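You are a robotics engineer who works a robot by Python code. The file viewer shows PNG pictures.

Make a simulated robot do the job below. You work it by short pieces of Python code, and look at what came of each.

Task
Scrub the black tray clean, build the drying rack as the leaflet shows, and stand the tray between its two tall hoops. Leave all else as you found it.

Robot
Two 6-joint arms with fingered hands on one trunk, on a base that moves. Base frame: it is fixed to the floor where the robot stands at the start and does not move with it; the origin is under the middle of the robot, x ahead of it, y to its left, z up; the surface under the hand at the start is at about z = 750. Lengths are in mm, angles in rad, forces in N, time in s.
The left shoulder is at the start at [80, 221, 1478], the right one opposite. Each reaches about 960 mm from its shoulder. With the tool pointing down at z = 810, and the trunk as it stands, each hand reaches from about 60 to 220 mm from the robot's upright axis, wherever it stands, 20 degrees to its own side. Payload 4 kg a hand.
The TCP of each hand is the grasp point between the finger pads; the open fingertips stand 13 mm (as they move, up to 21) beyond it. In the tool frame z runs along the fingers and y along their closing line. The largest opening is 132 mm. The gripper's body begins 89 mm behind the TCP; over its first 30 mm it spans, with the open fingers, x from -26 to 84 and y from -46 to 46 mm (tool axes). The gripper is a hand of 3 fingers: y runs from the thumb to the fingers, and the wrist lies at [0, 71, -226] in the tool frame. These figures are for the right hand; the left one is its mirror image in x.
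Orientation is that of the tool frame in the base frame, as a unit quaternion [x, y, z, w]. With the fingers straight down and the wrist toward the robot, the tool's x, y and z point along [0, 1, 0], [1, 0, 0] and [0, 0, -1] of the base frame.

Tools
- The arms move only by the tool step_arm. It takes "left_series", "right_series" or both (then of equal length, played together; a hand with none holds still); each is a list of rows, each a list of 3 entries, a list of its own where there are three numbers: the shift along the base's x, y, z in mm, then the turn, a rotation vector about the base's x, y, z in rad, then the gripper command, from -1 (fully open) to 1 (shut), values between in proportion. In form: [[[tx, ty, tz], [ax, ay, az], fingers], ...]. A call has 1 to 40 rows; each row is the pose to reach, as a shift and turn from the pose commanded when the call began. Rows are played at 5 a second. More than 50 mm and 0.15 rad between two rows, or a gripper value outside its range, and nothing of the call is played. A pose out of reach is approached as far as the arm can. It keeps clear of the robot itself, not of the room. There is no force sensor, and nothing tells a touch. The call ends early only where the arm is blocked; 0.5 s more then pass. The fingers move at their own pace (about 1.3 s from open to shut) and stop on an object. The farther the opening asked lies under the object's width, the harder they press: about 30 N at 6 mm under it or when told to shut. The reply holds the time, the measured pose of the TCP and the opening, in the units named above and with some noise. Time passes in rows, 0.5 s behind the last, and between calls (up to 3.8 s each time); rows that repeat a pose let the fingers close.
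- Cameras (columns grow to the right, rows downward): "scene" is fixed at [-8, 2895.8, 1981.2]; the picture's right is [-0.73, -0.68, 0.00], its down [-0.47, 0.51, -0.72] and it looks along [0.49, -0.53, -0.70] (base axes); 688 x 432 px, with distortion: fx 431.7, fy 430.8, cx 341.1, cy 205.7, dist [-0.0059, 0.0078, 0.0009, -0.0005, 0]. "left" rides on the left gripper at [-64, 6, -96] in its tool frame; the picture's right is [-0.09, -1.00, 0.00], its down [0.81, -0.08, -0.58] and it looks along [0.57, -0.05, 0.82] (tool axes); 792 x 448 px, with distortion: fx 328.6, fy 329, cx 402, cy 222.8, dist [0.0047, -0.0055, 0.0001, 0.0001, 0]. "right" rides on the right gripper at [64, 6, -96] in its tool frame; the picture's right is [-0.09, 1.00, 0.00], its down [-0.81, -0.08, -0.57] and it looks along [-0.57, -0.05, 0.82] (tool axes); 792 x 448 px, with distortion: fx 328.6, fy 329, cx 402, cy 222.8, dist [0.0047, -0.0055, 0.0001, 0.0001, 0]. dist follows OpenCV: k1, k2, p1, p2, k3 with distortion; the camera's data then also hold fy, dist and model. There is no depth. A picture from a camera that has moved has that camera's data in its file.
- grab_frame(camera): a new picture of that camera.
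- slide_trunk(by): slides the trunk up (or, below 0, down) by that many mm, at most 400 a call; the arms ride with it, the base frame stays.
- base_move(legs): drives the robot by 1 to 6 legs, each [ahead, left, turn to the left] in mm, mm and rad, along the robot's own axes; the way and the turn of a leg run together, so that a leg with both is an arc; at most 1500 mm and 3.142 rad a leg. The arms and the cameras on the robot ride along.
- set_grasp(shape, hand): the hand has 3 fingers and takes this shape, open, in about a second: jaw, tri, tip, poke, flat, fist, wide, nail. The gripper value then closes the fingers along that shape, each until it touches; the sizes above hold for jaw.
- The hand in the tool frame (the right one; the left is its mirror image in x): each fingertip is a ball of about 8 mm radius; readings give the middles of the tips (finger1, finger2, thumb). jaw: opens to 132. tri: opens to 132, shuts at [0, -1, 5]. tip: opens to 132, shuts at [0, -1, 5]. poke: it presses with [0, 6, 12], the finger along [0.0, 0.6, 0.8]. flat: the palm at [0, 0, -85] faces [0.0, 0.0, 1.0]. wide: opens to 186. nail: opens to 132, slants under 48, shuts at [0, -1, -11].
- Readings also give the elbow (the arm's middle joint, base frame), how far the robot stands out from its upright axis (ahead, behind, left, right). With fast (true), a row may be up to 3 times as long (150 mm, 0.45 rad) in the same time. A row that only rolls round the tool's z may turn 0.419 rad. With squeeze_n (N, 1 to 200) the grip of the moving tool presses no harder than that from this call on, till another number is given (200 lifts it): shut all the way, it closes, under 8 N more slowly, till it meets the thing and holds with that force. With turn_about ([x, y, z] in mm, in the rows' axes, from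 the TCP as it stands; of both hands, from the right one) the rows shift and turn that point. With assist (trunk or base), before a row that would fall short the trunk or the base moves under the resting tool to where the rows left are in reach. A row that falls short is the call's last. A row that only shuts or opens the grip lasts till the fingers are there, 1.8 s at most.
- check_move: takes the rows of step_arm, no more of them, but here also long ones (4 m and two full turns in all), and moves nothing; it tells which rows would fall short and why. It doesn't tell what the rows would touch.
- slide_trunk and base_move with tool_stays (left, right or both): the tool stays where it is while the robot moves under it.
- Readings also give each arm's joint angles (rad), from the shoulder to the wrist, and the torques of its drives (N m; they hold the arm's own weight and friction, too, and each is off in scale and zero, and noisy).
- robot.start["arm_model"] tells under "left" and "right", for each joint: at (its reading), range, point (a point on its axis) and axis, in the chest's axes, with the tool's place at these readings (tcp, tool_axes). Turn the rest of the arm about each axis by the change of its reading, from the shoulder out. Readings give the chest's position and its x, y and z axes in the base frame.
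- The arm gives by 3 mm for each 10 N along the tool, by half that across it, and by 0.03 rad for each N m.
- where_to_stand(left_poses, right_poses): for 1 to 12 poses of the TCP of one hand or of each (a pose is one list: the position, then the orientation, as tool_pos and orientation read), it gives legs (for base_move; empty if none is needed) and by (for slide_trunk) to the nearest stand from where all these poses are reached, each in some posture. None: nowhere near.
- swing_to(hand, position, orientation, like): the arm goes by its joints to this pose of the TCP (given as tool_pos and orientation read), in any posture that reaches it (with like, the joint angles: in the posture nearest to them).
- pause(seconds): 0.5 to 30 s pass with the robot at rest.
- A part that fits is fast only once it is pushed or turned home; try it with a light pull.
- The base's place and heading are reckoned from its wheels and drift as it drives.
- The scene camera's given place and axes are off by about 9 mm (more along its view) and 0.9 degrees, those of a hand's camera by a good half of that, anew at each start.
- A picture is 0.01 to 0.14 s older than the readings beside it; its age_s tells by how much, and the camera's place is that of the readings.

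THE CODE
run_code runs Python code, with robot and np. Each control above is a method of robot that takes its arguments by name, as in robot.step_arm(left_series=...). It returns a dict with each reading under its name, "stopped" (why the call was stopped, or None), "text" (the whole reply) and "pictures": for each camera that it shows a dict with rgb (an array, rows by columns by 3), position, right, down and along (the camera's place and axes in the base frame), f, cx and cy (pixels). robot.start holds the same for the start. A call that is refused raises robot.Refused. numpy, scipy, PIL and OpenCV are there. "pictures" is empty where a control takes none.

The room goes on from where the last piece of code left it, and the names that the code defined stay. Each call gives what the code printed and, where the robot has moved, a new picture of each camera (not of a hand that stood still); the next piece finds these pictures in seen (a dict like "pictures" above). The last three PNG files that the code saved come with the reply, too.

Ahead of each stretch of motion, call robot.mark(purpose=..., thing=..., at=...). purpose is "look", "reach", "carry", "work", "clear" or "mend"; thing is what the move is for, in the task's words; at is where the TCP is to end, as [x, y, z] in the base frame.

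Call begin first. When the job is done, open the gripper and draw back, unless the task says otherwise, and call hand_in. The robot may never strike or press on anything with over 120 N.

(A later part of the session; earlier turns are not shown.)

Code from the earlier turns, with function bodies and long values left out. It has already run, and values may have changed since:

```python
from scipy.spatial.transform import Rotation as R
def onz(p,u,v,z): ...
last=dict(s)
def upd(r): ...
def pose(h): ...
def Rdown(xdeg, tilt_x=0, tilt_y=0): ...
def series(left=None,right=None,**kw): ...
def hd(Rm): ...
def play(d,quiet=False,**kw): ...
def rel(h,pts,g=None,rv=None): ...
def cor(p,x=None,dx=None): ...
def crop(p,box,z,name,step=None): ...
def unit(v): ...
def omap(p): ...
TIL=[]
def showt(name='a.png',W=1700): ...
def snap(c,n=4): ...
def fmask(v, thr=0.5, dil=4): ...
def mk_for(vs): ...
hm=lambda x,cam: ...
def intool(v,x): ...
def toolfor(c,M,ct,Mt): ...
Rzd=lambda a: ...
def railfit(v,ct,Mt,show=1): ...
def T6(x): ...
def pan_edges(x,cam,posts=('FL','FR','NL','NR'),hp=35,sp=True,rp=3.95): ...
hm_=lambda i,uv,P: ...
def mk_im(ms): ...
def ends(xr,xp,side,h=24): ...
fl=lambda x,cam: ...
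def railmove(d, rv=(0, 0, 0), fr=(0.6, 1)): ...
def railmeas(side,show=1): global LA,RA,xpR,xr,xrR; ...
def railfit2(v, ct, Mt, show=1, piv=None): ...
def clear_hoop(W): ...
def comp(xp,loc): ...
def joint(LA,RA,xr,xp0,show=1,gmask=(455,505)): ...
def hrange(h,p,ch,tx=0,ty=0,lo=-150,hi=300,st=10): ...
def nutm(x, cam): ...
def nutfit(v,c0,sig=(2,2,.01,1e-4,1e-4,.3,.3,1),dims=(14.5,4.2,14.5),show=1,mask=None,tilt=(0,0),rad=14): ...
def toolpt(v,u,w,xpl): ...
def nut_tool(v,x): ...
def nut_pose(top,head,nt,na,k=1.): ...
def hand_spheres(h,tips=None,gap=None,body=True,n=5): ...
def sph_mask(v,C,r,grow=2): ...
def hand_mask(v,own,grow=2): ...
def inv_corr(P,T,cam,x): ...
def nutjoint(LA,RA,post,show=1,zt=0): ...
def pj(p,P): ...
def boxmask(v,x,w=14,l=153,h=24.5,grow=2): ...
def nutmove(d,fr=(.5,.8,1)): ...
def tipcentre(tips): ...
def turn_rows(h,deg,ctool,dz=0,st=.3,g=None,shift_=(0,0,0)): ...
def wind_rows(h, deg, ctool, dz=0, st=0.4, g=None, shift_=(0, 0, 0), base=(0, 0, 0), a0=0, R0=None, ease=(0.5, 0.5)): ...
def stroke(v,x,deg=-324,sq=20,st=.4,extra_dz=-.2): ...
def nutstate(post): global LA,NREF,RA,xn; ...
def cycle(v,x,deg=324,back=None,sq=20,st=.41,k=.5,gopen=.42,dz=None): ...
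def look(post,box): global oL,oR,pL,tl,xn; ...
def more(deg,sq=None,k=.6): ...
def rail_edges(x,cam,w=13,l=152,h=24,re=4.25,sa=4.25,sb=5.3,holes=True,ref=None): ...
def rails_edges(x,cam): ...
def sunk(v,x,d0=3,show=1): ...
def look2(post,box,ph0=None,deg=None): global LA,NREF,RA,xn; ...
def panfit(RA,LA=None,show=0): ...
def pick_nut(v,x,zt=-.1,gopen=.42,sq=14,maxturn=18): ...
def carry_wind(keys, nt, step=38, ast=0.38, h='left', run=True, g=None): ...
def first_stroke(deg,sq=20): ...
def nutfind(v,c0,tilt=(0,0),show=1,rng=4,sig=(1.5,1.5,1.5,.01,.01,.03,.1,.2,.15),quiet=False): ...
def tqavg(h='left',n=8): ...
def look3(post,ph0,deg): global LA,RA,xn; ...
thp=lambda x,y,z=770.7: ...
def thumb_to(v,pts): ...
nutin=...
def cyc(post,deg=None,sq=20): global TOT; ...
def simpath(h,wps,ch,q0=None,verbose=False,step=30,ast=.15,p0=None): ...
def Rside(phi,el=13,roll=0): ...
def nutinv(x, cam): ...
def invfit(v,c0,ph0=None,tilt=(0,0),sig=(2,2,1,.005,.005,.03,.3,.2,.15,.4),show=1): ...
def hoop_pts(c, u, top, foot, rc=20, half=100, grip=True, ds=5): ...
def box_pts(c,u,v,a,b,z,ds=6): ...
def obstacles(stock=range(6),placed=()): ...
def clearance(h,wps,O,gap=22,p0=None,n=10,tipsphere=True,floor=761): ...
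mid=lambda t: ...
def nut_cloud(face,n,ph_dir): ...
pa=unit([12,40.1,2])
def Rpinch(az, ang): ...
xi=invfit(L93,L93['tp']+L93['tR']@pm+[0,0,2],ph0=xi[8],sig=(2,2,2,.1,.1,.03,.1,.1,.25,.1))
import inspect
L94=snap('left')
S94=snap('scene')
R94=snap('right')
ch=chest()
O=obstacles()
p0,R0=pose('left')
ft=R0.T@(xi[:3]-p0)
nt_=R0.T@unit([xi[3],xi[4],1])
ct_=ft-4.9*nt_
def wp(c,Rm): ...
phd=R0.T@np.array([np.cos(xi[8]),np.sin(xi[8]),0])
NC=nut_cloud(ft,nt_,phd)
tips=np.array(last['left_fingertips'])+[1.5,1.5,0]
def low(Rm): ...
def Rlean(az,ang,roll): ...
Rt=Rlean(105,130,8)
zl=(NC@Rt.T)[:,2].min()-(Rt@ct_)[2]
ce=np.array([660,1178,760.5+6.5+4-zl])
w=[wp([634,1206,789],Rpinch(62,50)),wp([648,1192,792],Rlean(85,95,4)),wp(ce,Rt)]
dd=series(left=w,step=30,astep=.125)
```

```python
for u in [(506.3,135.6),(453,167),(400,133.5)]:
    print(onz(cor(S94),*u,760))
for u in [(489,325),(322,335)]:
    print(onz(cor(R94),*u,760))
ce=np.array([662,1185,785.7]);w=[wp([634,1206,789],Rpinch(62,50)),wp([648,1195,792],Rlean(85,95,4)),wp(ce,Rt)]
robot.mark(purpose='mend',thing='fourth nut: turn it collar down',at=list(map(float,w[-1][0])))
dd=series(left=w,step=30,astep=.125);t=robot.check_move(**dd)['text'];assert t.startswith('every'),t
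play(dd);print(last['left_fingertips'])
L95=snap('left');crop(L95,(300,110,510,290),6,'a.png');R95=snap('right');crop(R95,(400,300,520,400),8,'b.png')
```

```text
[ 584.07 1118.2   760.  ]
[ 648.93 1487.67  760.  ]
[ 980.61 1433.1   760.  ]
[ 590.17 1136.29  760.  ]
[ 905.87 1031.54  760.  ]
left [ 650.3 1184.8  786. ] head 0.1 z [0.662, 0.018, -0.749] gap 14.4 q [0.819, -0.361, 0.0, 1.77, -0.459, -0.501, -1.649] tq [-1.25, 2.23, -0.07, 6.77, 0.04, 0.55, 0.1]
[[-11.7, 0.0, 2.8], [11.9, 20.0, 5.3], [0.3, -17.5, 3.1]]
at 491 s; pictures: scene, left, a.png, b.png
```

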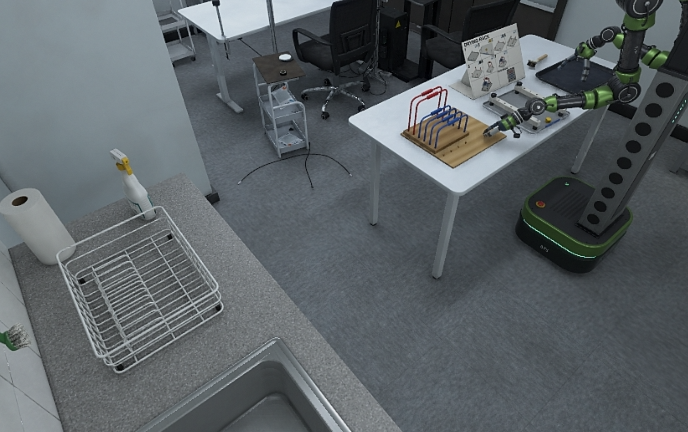

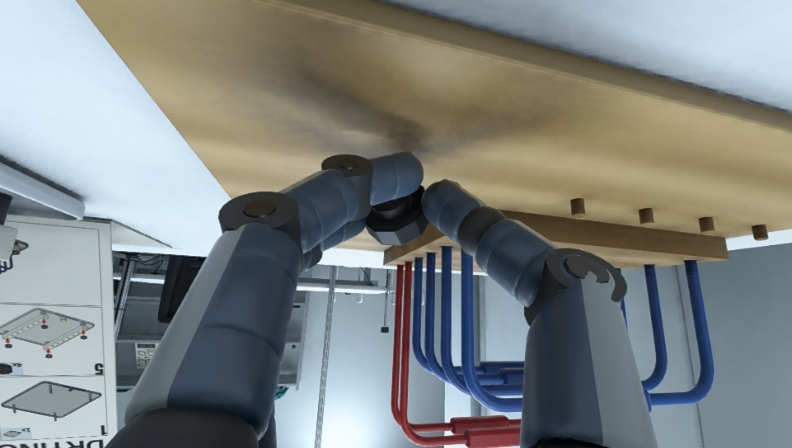

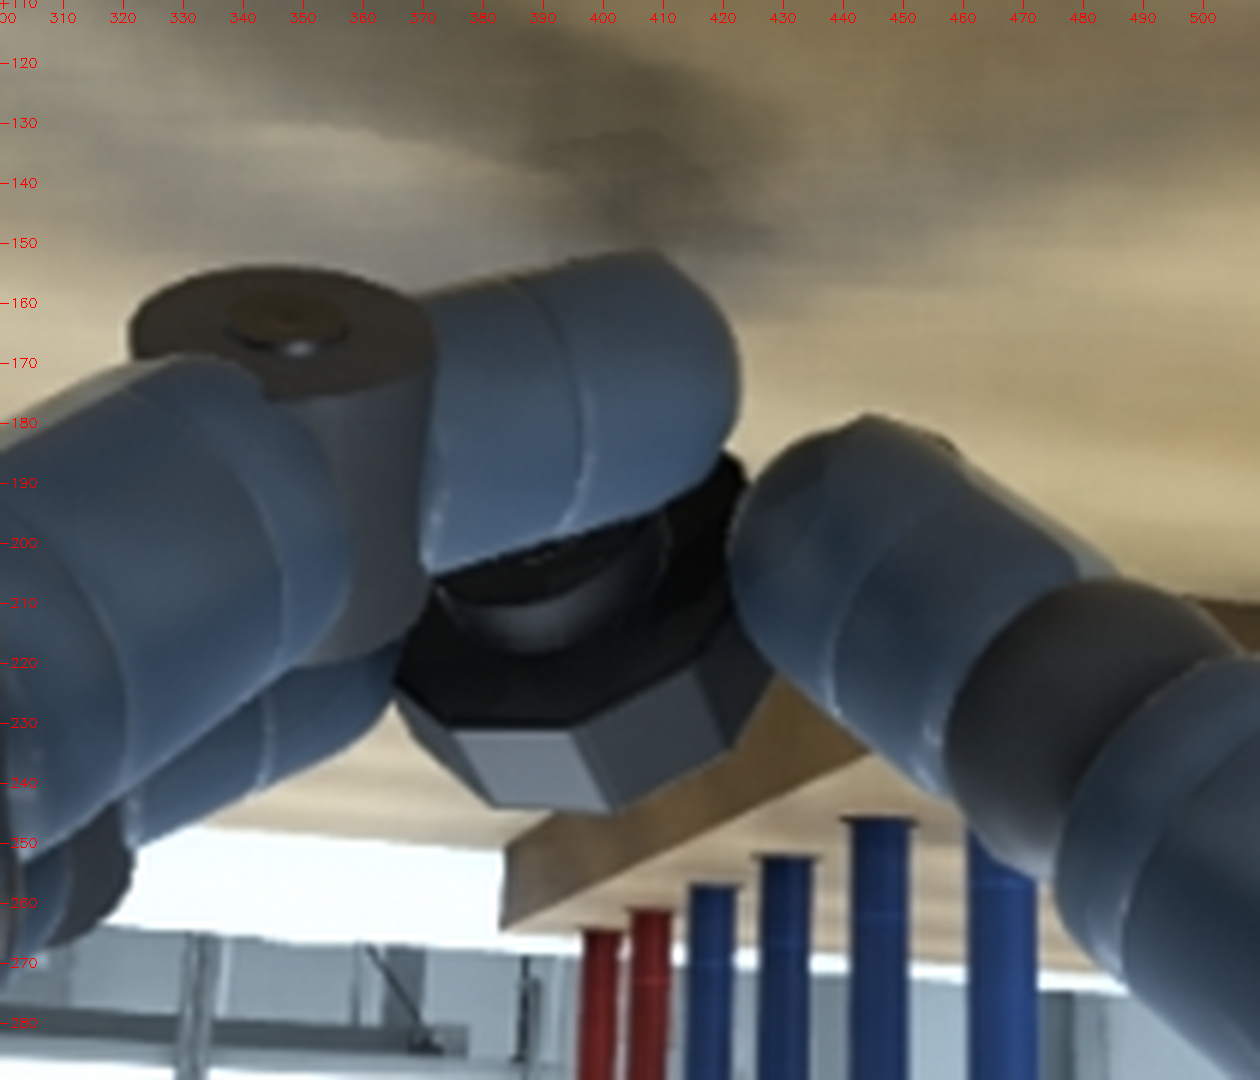

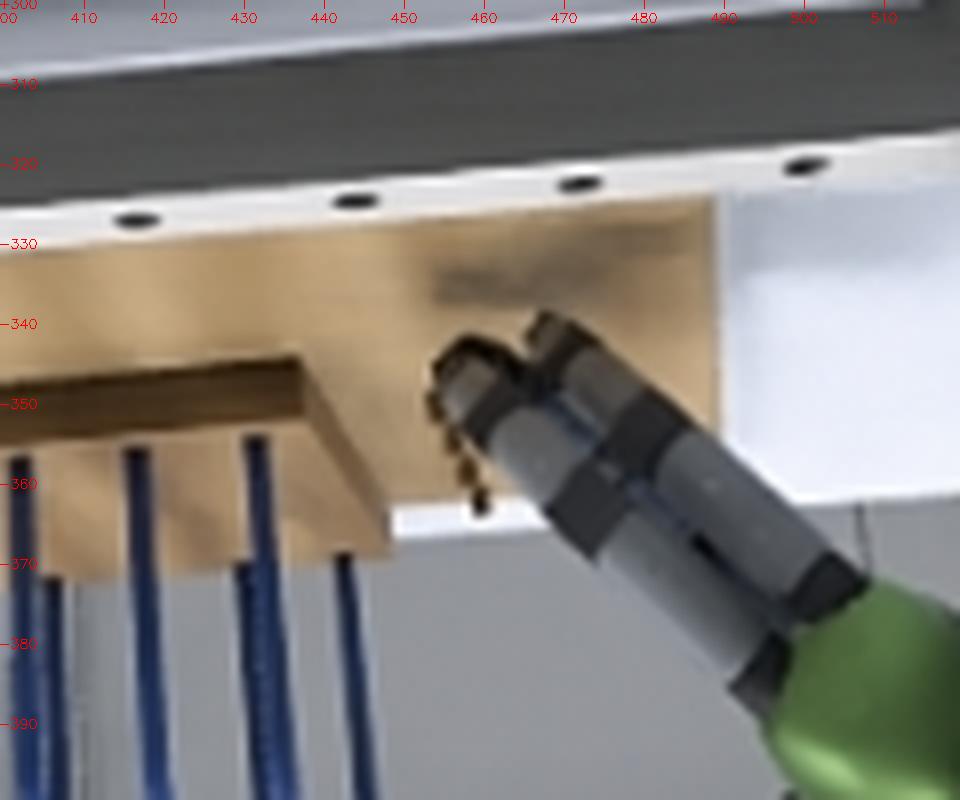

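```python
def fake(v,ref):
    f=dict(ref);f['rgb']=v['rgb'];return f
F95=fake(L95,L94);TIL.clear()
best=[]
for tl in [(0,0),(-.1,-.1),(-.2,-.2),(-.1,-.25),(-.25,-.1)]:
    x=invfit(F95,xi[:3]+[-1,-1,0],tilt=tl,sig=(2,2,2,.15,.15,.03,.1,.1,.15,.2))
    n_=L95['tR']@L94['tR'].T@unit([x[3],x[4],1]);print('   world axis',n_,np.degrees(np.arccos(n_[2])));best.append(x)
showt('a.png')
```

```text
head face [ 626.25 1211.12  779.59] tilt [-0.17 -3.74] dims [14.42  7.56  9.8   4.6 ] tool [4.34 3.84 3.93] phase rel 22.4 world 4.3
   world axis [-0.87 -0.35 -0.36] 111.06413039247099
head face [ 626.27 1211.17  779.73] tilt [-0.44 -5.26] dims [14.42  7.57  9.8   4.59] tool [4.19 3.83 3.91] phase rel 25.6 world 7.5
   world axis [-0.86 -0.37 -0.34] 110.01457600823679
head face [ 625.63 1211.47  778.71] tilt [-0.88 -4.02] dims [14.42  7.56  9.8   4.61] tool [5.01 3.76 4.85] phase rel 17.2 world 35.0
   world axis [-0.86 -0.36 -0.36] 111.26524961656708
head face [ 625.01 1211.82  777.87] tilt [-1.18 -4.08] dims [14.42  7.57  9.8   4.65] tool [5.64 3.7  5.75] phase rel 16.3 world 34.2
   world axis [-0.86 -0.36 -0.36] 111.39307091499136
head face [ 625.11 1211.76  777.95] tilt [-10.64  -9.49] dims [14.42  7.62  9.79  4.48] tool [5.59 3.7  5.61] phase rel 8.1 world 26.0
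   world axis [-0.76 -0.52 -0.38] 112.24498232809017
at 491 s; pictures: none, as the robot has not moved
```

View /a.png

```text
The path /a.png does not exist. Please provide a valid path.
```

```python
TIL.clear()
x=invfit(F95,best[4][:3],tilt=best[4][3:5],sig=(2,2,2,.15,.15,.03,.1,.1,.15,.2))
n_=L95['tR']@L94['tR'].T@unit([x[3],x[4],1]);print('   world axis',n_,np.degrees(np.arccos(n_[2])))
showt('a.png')
```

```text
head face [ 625.05 1211.83  777.89] tilt [-0.99 -3.82] dims [14.42  7.57  9.79  4.65] tool [5.61 3.67 5.71] phase rel 15.8 world 33.7
   world axis [-0.86 -0.36 -0.37] 111.4854171248312
at 491 s; pictures: a.png
```

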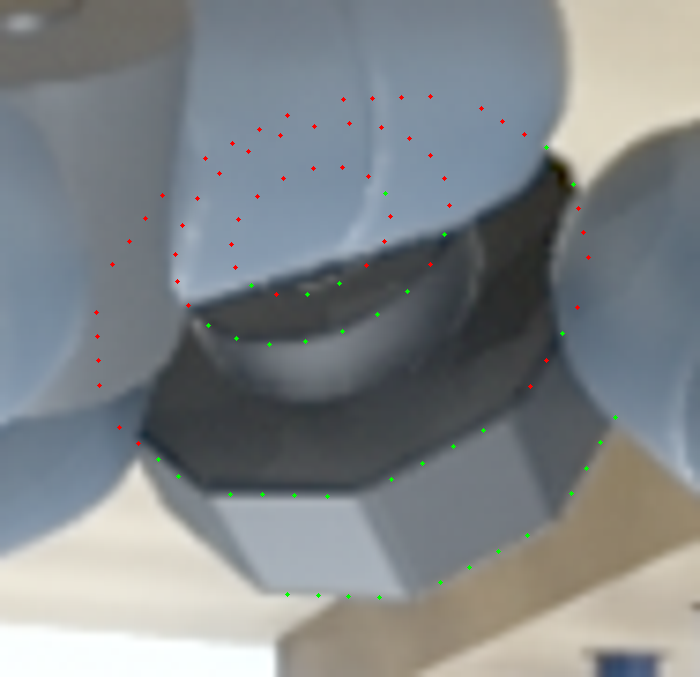

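```python
p0,R0=pose('left');c=p0+R0@ct_
R1=Rlean(105,135,8);p1=c-R1@ct_+[0,0,-3]
rv=R.from_matrix(R1@R0.T).as_rotvec();d=p1-p0
rows=[[list(map(float,d*.7)),list(map(float,rv*.7)),1.],[list(map(float,d)),list(map(float,rv)),1.],[list(map(float,d)),list(map(float,rv)),.15],[list(map(float,d)),list(map(float,rv)),.15]]
R2=Rdown(8);p2=np.array([643,1177,803.])
for t,tz in((.0,.45),(.15,.8),(.35,.95),(.55,1),(.75,1),(.92,1),(1,1)):
    Rm=R.from_rotvec(R.from_matrix(R2@R1.T).as_rotvec()*t).as_matrix()@R1;p=p1+(p2-p1)*[t,t,tz]
    rows.append([list(map(float,p-p0)),list(map(float,R.from_matrix(Rm@R0.T).as_rotvec())),.15+.15*t])
t=robot.check_move(left_series=rows)['text'];print(t);assert t.startswith('every')
robot.mark(purpose='mend',thing='fourth nut: set it down collar first',at=list(map(float,p2)))
play({'left_series':rows})
L96=snap('left');crop(L96,(300,130,510,310),6,'a.png')
```

```text
every row is in reach
left fingertips at the last pose, as now bent (base frame): [[632.0, 1174.0, 800.0], [658.0, 1158.0, 799.0], [642.0, 1193.0, 800.0]]
Traceback (most recent call last):
  File "code222", line 11, in <module>
    play({'left_series':rows})
    ~~~~^^^^^^^^^^^^^^^^^^^^^^
  File "code4", line 31, in play
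    r=upd(robot.step_arm(**d,**kw))
          ~~~~~~~~~~~~~~^^^^^^^^^^
Refused: row 7 steps farther than a row can; nothing moved
at 491 s; pictures: scene
```

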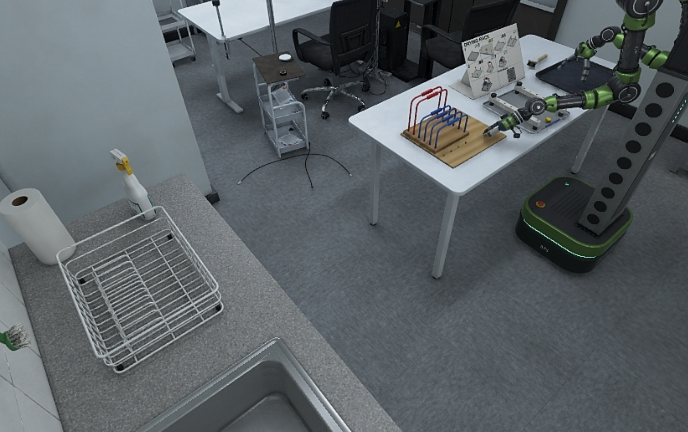

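```python
rows=rows[:4]
for t,tz in((.0,.45),(.14,.8),(.3,.95),(.46,1),(.62,1),(.78,1),(.92,1),(1,1)):
    Rm=R.from_rotvec(R.from_matrix(R2@R1.T).as_rotvec()*t).as_matrix()@R1;p=p1+(p2-p1)*[t,t,tz]
    rows.append([list(map(float,p-p0)),list(map(float,R.from_matrix(Rm@R0.T).as_rotvec())),.15+.15*t])
play({'left_series':rows})
L96=snap('left');crop(L96,(300,130,510,310),6,'a.png')
```

```text
left [ 643.7 1176.   803.6] head 7.7 z [-0.0, 0.002, -1.0] gap 46.3 q [0.55, -0.049, 0.0, 1.717, -0.674, -1.482, -1.831] tq [-0.57, 8.13, -0.03, 6.17, -0.5, -0.31, -0.12]
at 494 s; pictures: scene, left, a.png
```

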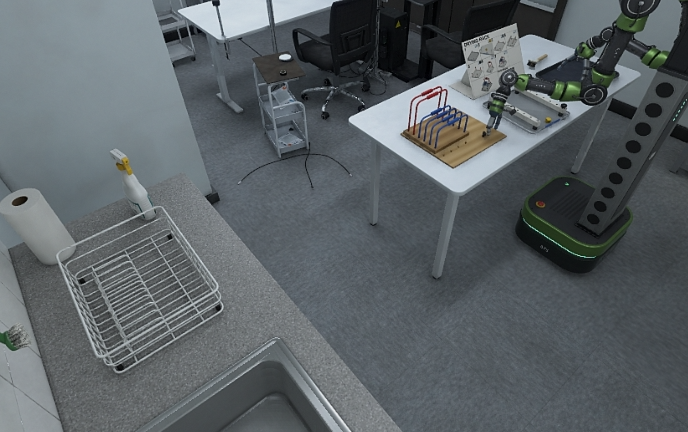

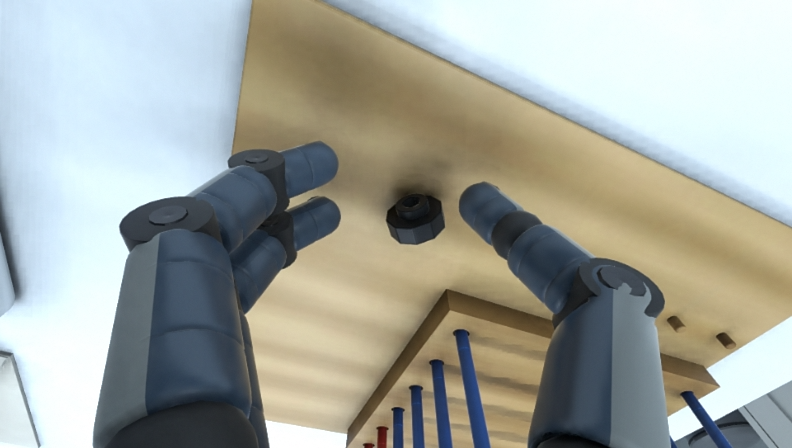

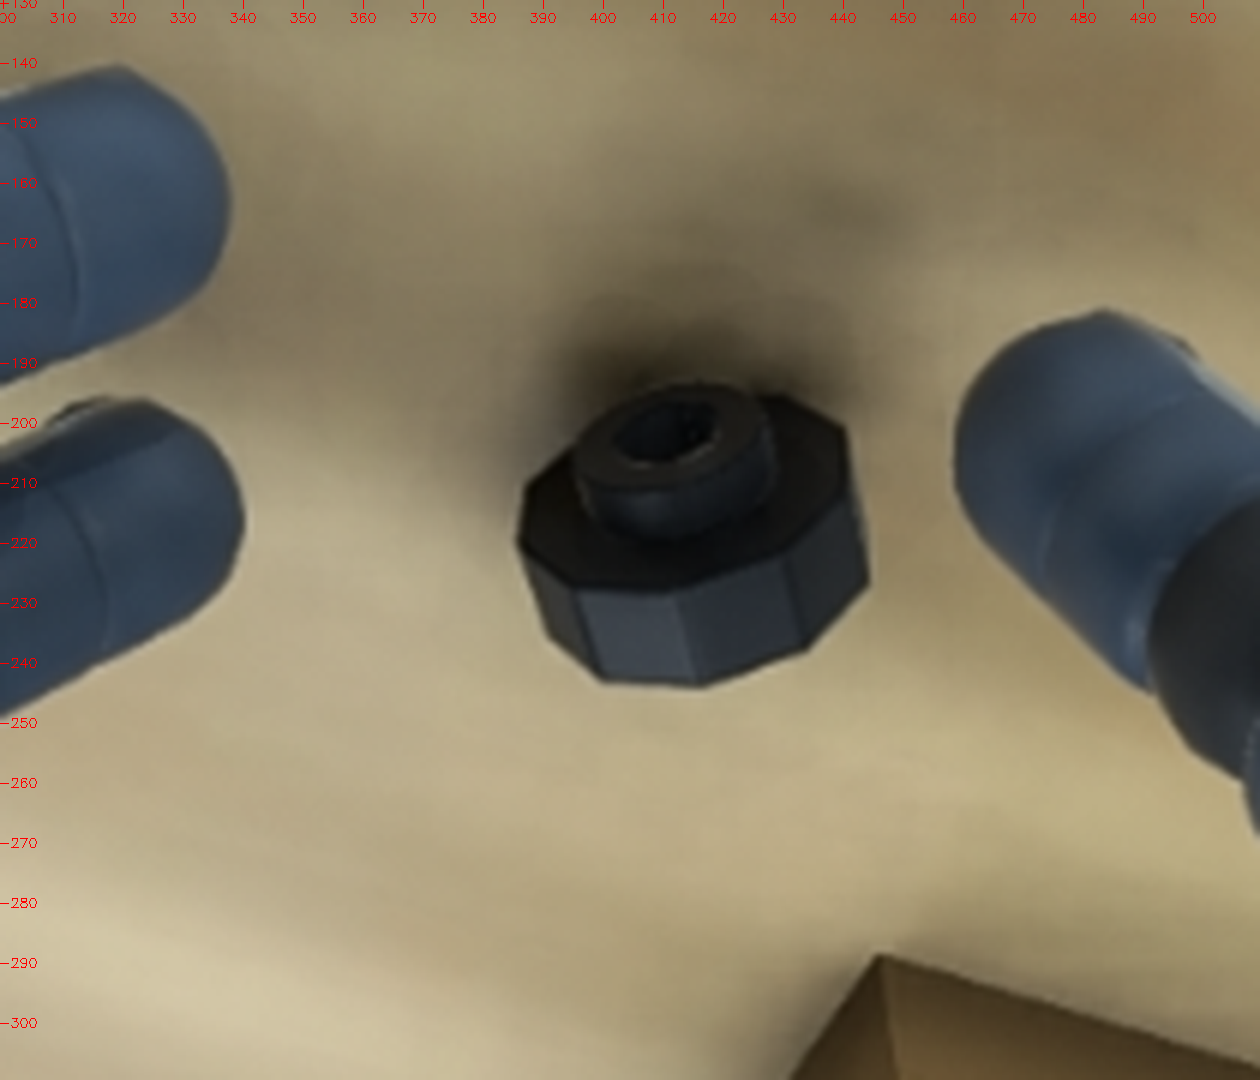

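```python
def rotview(v,Q,c):
    f=dict(v)
    for k in('right','down','along'): f[k]=Q@v[k]
    f['position']=c+Q@(v['position']-c);f['tp']=c+Q@(v['tp']-c);f['tR']=Q@v['tR'];return f
c=onz(cor(L96),414,211,774.7);print(c)
res=[]
for az in (160,175):
    n0=np.array([np.cos(np.radians(az)),np.sin(np.radians(az)),0]);Q=R.from_rotvec(unit(np.cross(n0,[0,0,1]))*np.pi/2).as_matrix()
    x=invfit(rotview(L96,Q,c),c,sig=(3,3,3,.15,.15,.02,.1,.1,.15,.2))
    face=c+Q.T@(x[:3]-c);n_=Q.T@unit([x[3],x[4],1]);print(face,n_,np.degrees(np.arccos(n_[2])),np.degrees(np.arctan2(n_[1],n_[0])));res.append((face,n_))
showt('a.png')
```

```text
[ 664.23 1188.34  774.7 ]
head face [ 665.95 1188.84  776.91] tilt [  1.74 -11.75] dims [14.42  7.59  9.81  4.39] tool [ 21.14 -10.32  26.06] phase rel 11.3 world 9.6
[ 662.52 1190.09  776.14] [-0.98  0.17  0.1 ] 84.457645748166 170.33620573863686
head face [ 662.82 1188.66  774.6 ] tilt [  5.96 -16.47] dims [14.42  7.58  9.81  4.5 ] tool [22.75 -8.52 28.93] phase rel 20.9 world 34.4
[ 664.35 1188.52  773.27] [-0.98 -0.18  0.12] 82.92694647876955 -169.50647158201346
at 494 s; pictures: a.png
```

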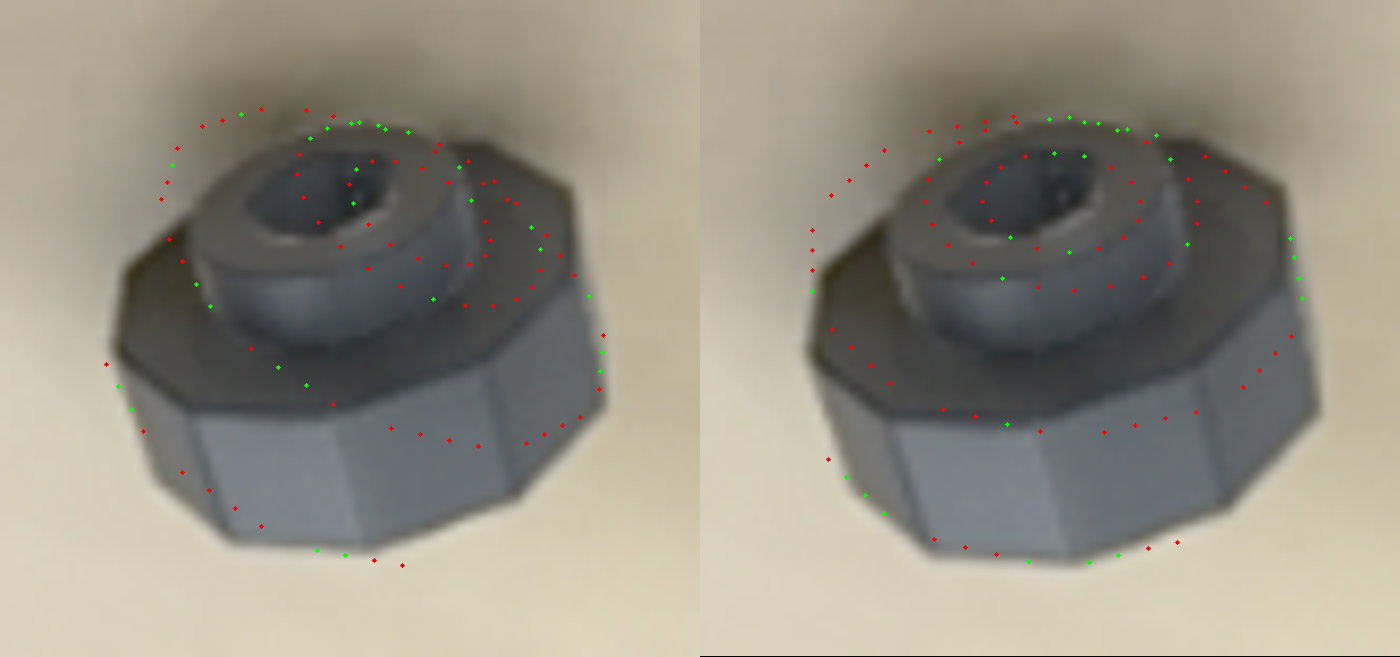

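```python
res=[];c=onz(cor(L96),413.5,211.5,774.7)
for az in (-160,-150):
    n0=np.array([np.cos(np.radians(az)),np.sin(np.radians(az)),0]);Q=R.from_rotvec(unit(np.cross(n0,[0,0,1]))*np.pi/2).as_matrix()
    x=invfit(rotview(L96,Q,c),c,sig=(3,3,3,.1,.1,.02,.1,.1,.15,.2))
    face=c+Q.T@(x[:3]-c);n_=Q.T@unit([x[3],x[4],1]);print(face,n_,np.degrees(np.arccos(n_[2])),np.degrees(np.arctan2(n_[1],n_[0])));res.append((face,n_))
showt('a.png')
```

```text
head face [ 664.54 1188.    775.25] tilt [ 3.   -6.88] dims [14.42  7.65  9.68  5.02] tool [22.41 -7.88 27.58] phase rel 15.0 world 16.5
[ 664.1  1187.84  774.62] [-0.89 -0.46  0.01] 89.54039735310033 -152.55256196872037
head face [ 664.55 1188.08  775.29] tilt [-0.59  2.18] dims [14.42  7.67  9.68  4.95] tool [22.39 -7.86 27.56] phase rel 14.3 world 26.1
[ 664.08 1187.82  774.64] [-0.88 -0.47  0.01] 89.4206563402007 -152.18148406923945
at 494 s; pictures: a.png
```

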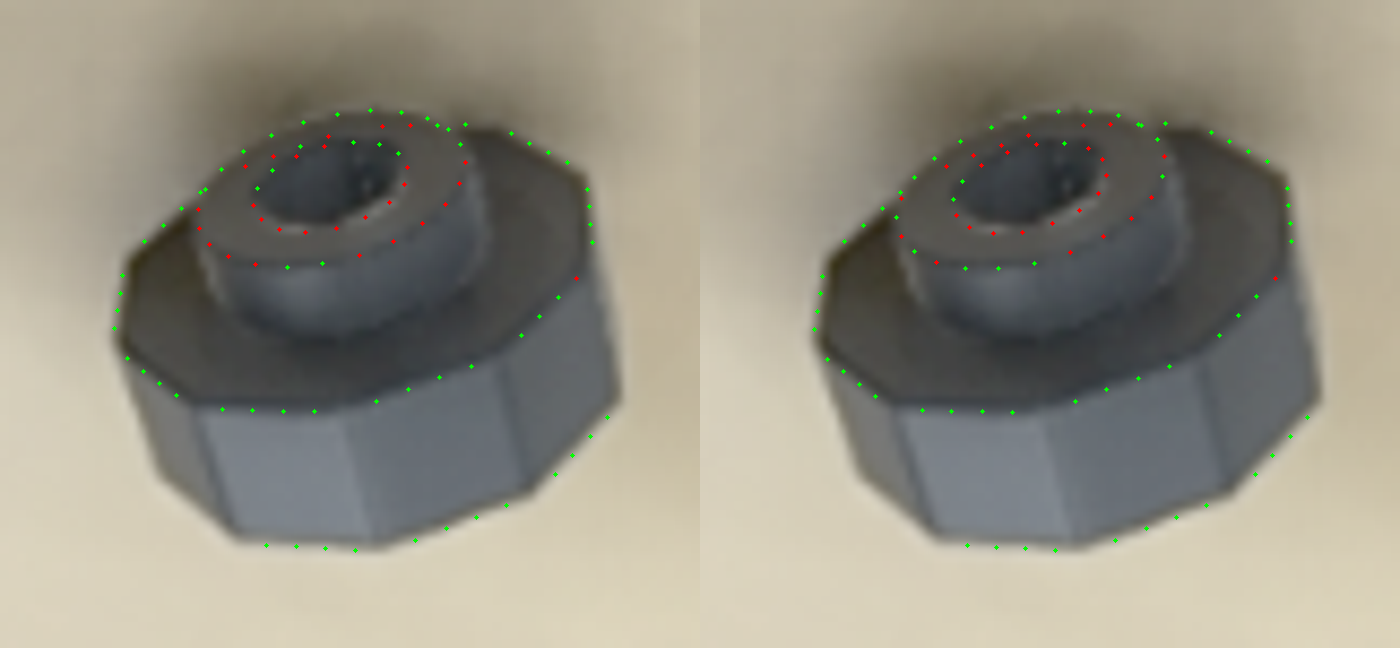

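```python
face,n_=res[0];n_=unit([n_[0],n_[1],0]);p0,R0=L96['tp'],L96['tR'];print(last['left_fingertips'])
th=np.array(last['left_fingertips'][2])+[1.5,1.5,0];th0=p0+R0@th
back=face-9.8*n_;A=back-14*n_;A[2]=790;B=back+(22-8)*n_;B[2]=789.5
fin=face+15.5*n_;pe=np.r_[(fin-R0@[2.2,2.6,0])[:2],798]
P=[th0+(A-th0)*[.4,.4,0]+[0,0,3],th0+(A-th0)*[.88,.88,0]+[0,0,3],A+[0,0,6],A,A+(B-A)*.2,A+(B-A)*.45,A+(B-A)*.72,B]
pts=[q-th0 for q in P];pts+=[pts[-1]+(pe-p0-pts[-1])*[.2,.2,1.1],pts[-1]+(pe-p0-pts[-1])*[.75,.75,1.05],pe-p0]
print(np.round(pts,1));clearance('left',[(p0+q,None) for q in pts[:8]],O,gap=46,n=2)
dd=rel('left',pts);t=robot.check_move(**dd)['text'];assert t.startswith('every'),t
robot.mark(purpose='mend',thing='fourth nut: tip it onto its collar',at=list(map(float,pe)))
play(dd)
L97=snap('left');crop(L97,(300,130,510,310),6,'a.png')
```

```text
[[-12.5, 31.7, 4.9], [12.2, 31.4, 5.6], [0.1, -32.1, 3.7]]
[[ 17.9  -3.5   3. ]
 [ 39.4  -7.7   3. ]
 [ 44.7  -8.7  -2.6]
 [ 44.7  -8.7  -8.6]
 [ 39.7 -11.3  -8.7]
 [ 33.5 -14.5  -8.8]
 [ 26.8 -18.   -8.9]
 [ 19.9 -21.6  -9.1]
 [ 16.9 -16.1  -3.7]
 [  8.6  -0.9  -4. ]
 [  4.8   6.   -4.2]]
((np.float64(68.2), np.float64(1.0), [0.0, -32.0, 4.0], [727.0, 1225.0, 779.0]), np.float64(29.4))
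((np.float64(50.8), np.float64(1.0), [0.0, -32.0, 4.0], [727.0, 1225.0, 779.0]), np.float64(30.9))
((np.float64(44.8), np.float64(1.0), [0.0, -32.0, 4.0], [727.0, 1225.0, 779.0]), np.float64(25.3))
((np.float64(43.2), np.float64(1.0), [0.0, -32.0, 4.0], [727.0, 1225.0, 779.0]), np.float64(19.3))
((np.float64(45.9), np.float64(0.5), [0.0, -32.0, 4.0], [727.0, 1225.0, 779.0]), np.float64(19.2))
((np.float64(52.0), np.float64(0.5), [0.0, -32.0, 4.0], [727.0, 1225.0, 779.0]), np.float64(19.1))
((np.float64(59.2), np.float64(0.5), [0.0, -32.0, 4.0], [727.0, 1225.0, 779.0]), np.float64(18.9))
((np.float64(66.7), np.float64(0.5), [0.0, -32.0, 4.0], [727.0, 1225.0, 779.0]), np.float64(18.8))
left [ 648.4 1182.3  800.3] head 7.7 z [-0.0, 0.002, -1.0] gap 46.3 q [0.562, -0.031, 0.0, 1.688, -0.672, -1.464, -1.833] tq [-1.38, 8.16, -0.06, 5.58, -0.36, -0.09, -0.02]
at 497 s; pictures: scene, left, a.png
```

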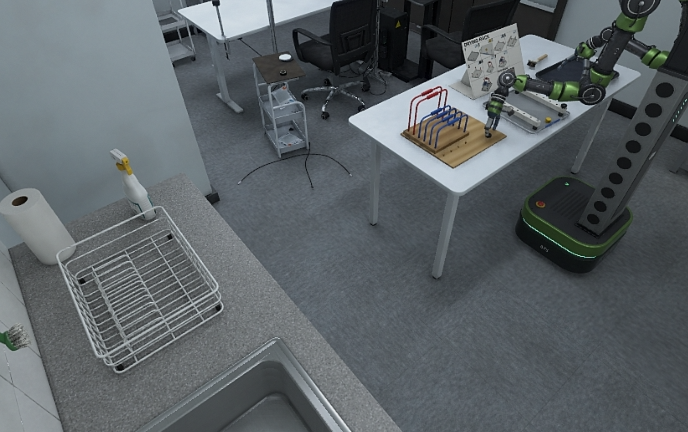

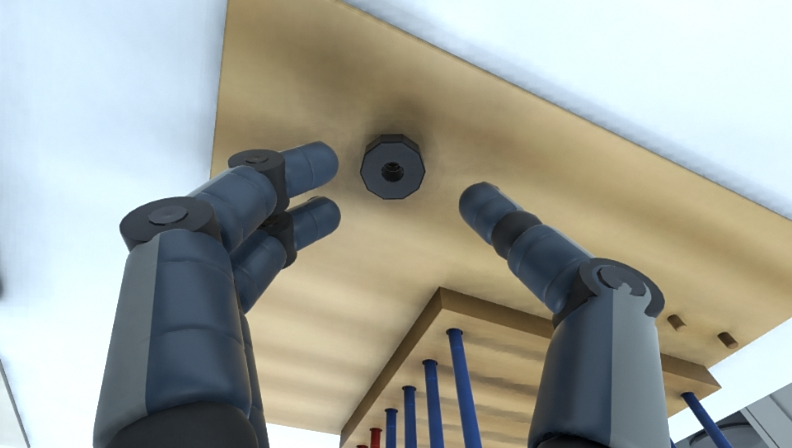

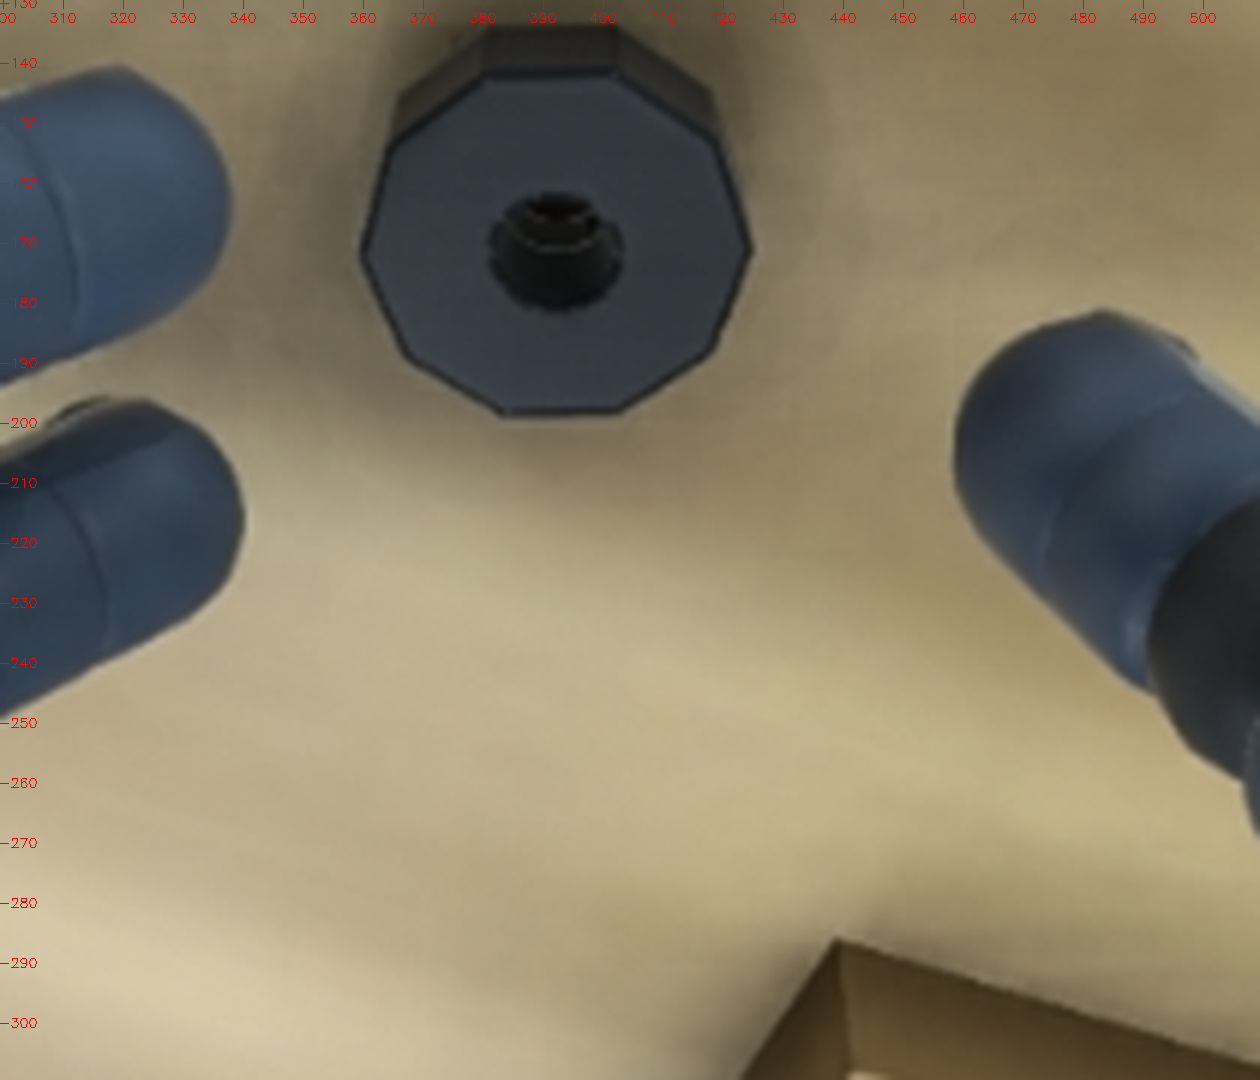

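```python
TIL.clear();x4=nutfind(L97,onz(cor(L97),392,171,776),sig=(2,2,2,.01,.01,.02,.1,.2,.15));showt('a.png');print(x4)
```

```text
nut top [ 648.61 1179.88  775.37] tilt [ 0.47 -0.  ] tool [ 0.24  4.11 22.48] phase rel 24.0 world 31.6
[ 648.61 1179.88  775.37    0.01   -0.     14.42    4.62    9.91    0.55]
at 497 s; pictures: a.png
```

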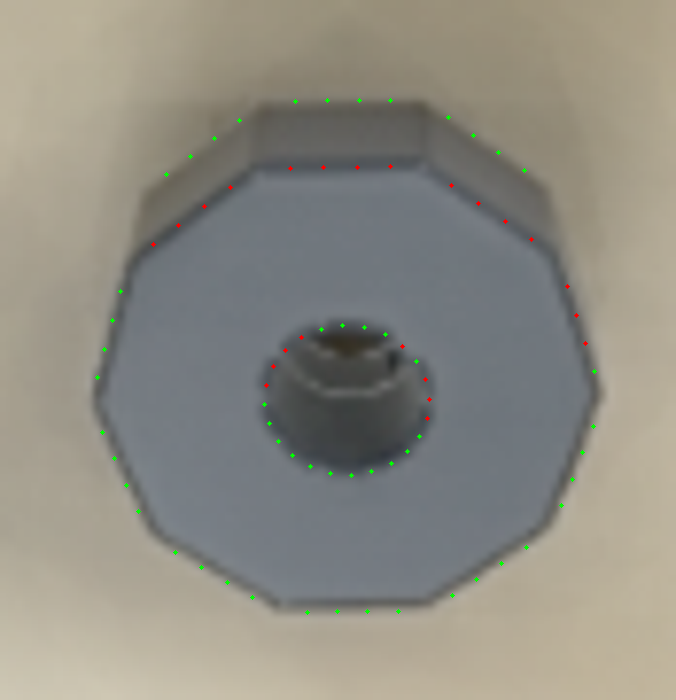

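```python
robot.mark(purpose='reach',thing='fourth nut',at=[646.,1182.,775.4])
pick_nut(L97,x4,zt=-.1,sq=12)
LA=snap('left');TIL.clear();NREF=(0,np.array([0,0,-1.]));xn=nutin(LA);showt('a.png');crop(LA,(320,130,480,260),6,'b.png');print(nut_tool(LA,xn))
```

```text
left [ 646.6 1180.6  775.7] head -6.1 z [-0.002, 0.0, -1.0] gap 21.4 q [0.578, -0.073, 0.0, 1.663, -0.623, -1.26, -2.0] tq [-0.92, 7.61, -0.38, 6.55, -0.35, -0.06, -0.09]
[[-12.4, 14.1, 4.5], [11.7, 18.5, 5.0], [0.7, -19.3, 2.8]]
nut top [ 648.56 1178.15  776.44] tilt [ 0.55 -4.02] tool [ 2.32  3.34 -0.98] phase rel 5.7 world 35.5
(array([ 2.32,  3.34, -0.98]), array([ 0.01,  0.07, -1.  ]))
at 500 s; pictures: scene, left, a.png, b.png
```

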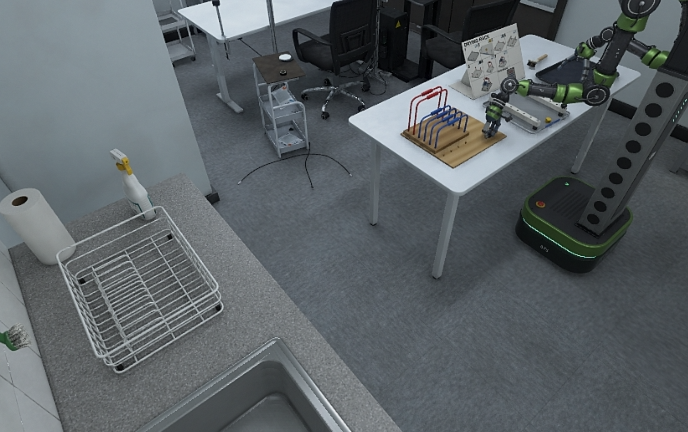

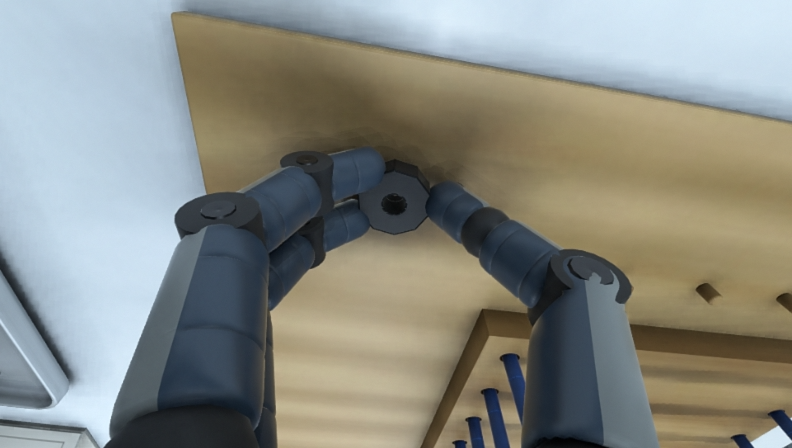

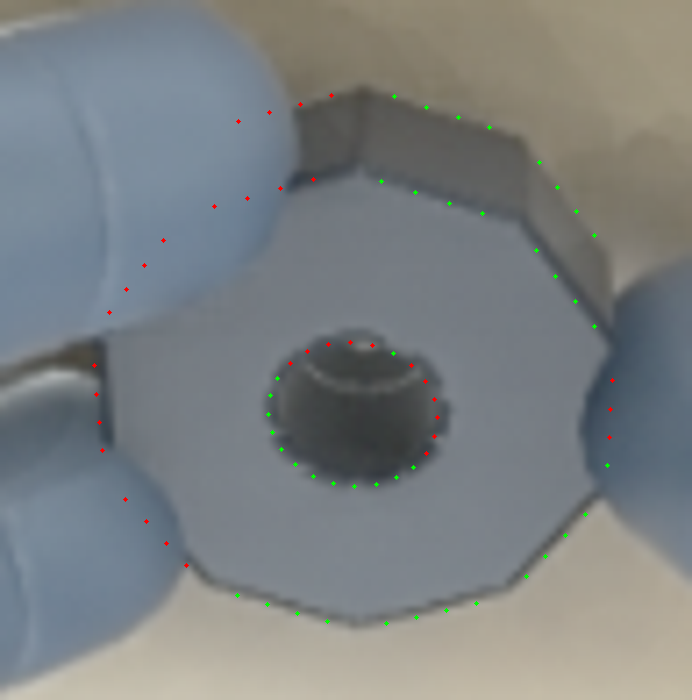

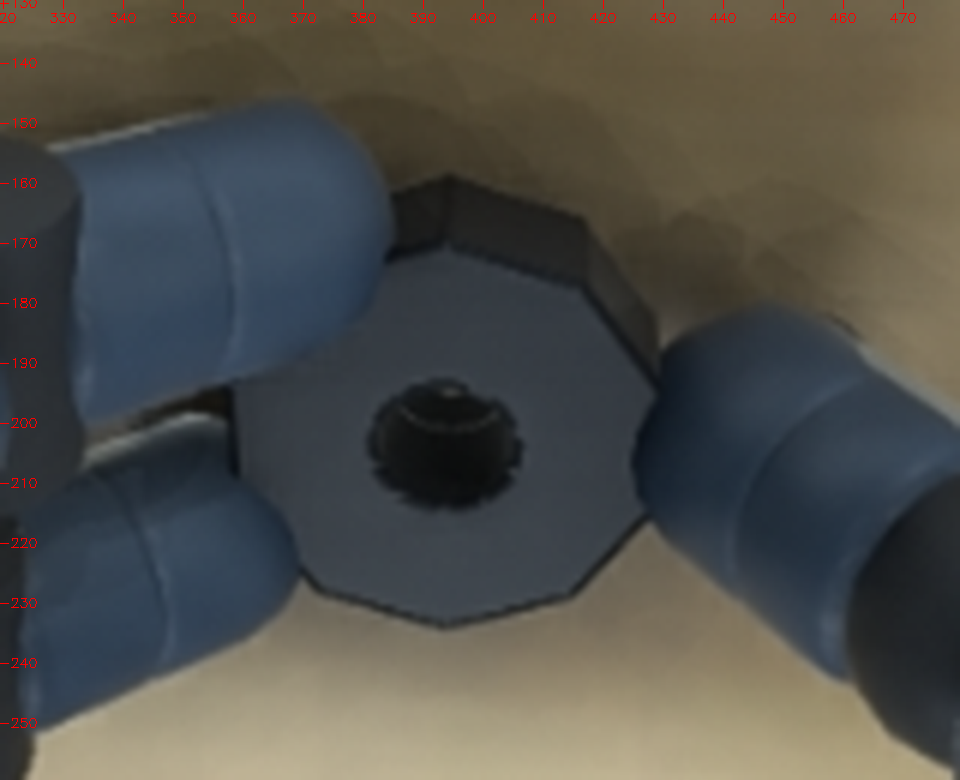

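```python
robot.mark(purpose='carry',thing='fourth nut',at=[512.,967.,838.])
play(rel('left',[[0,0,3],[0,0,8]]));print(last['left_fingertips'])
LA=snap('left');TIL.clear();NREF=(0,np.array([0,.04,-1.]));xn=nutin(LA);showt('a.png');print(nut_tool(LA,xn))
```

```text
left [ 647.  1179.8  785.1] head -6.1 z [-0.002, 0.0, -1.0] gap 21.1 q [0.578, -0.075, 0.0, 1.691, -0.618, -1.281, -2.016] tq [-0.44, 7.16, 0.29, 7.02, -0.22, -0.11, -0.09]
[[-12.3, 13.7, 4.1], [11.9, 18.8, 6.1], [0.2, -18.5, 3.0]]
nut top [ 648.4  1178.98  784.79] tilt [ 1.68 -4.92] tool [ 2.46  3.59 -0.55] phase rel 6.3 world 0.3
(array([ 2.46,  3.59, -0.55]), array([ 0.04,  0.08, -1.  ]))
at 501 s; pictures: scene, left, a.png
```

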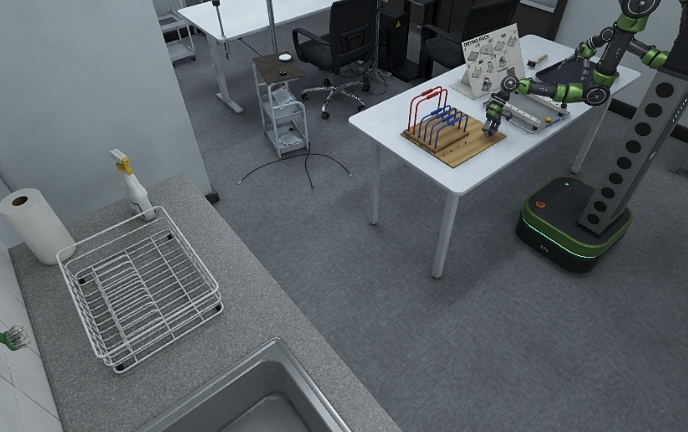

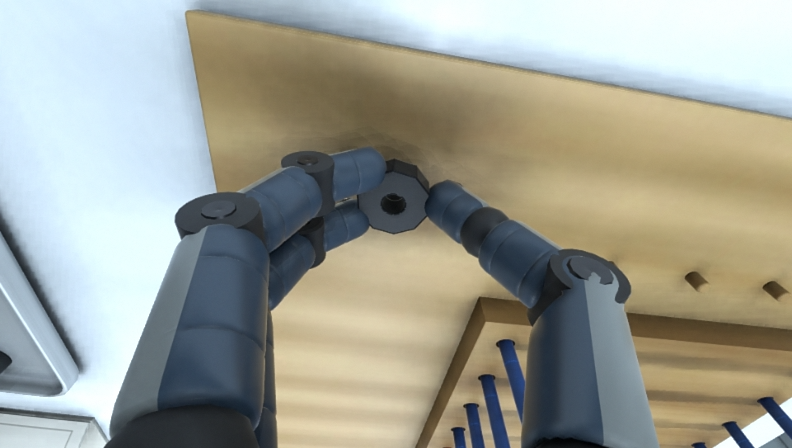

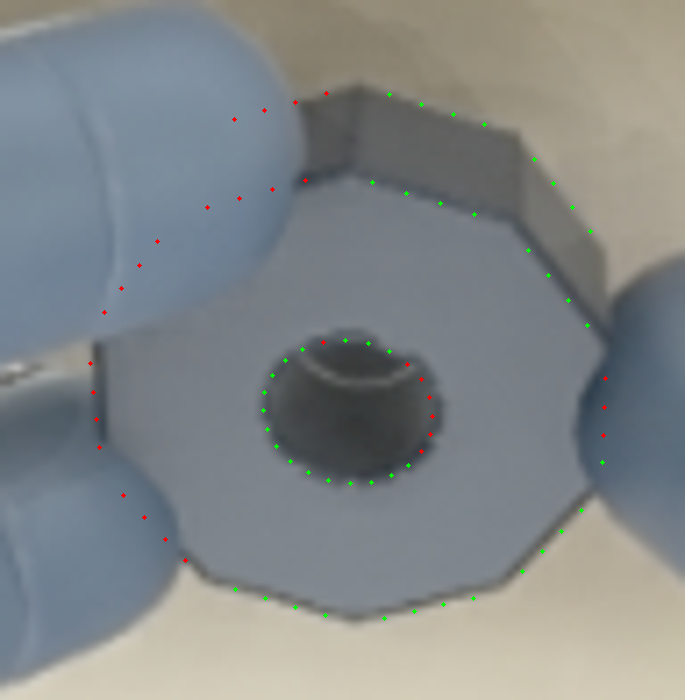

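```python
upd(robot.pause(seconds=2));print(last['left_fingertips'],last['t'])
LA=snap('left');TIL.clear();NREF=(0,np.array([.03,.07,-1.]));xn=nutin(LA);showt('a.png');print(nut_tool(LA,xn))
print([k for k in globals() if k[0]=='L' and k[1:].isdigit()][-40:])
```

```text
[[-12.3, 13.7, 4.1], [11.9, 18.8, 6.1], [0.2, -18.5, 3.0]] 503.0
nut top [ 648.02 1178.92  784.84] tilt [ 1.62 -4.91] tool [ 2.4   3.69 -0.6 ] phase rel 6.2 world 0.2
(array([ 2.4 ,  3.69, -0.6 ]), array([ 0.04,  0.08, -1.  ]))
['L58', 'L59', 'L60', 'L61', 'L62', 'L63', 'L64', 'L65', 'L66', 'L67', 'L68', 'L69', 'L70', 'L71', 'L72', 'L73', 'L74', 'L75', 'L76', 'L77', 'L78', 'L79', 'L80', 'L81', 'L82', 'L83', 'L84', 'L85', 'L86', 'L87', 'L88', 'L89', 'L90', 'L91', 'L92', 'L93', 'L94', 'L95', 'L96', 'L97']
at 503 s; pictures: scene, a.png
```

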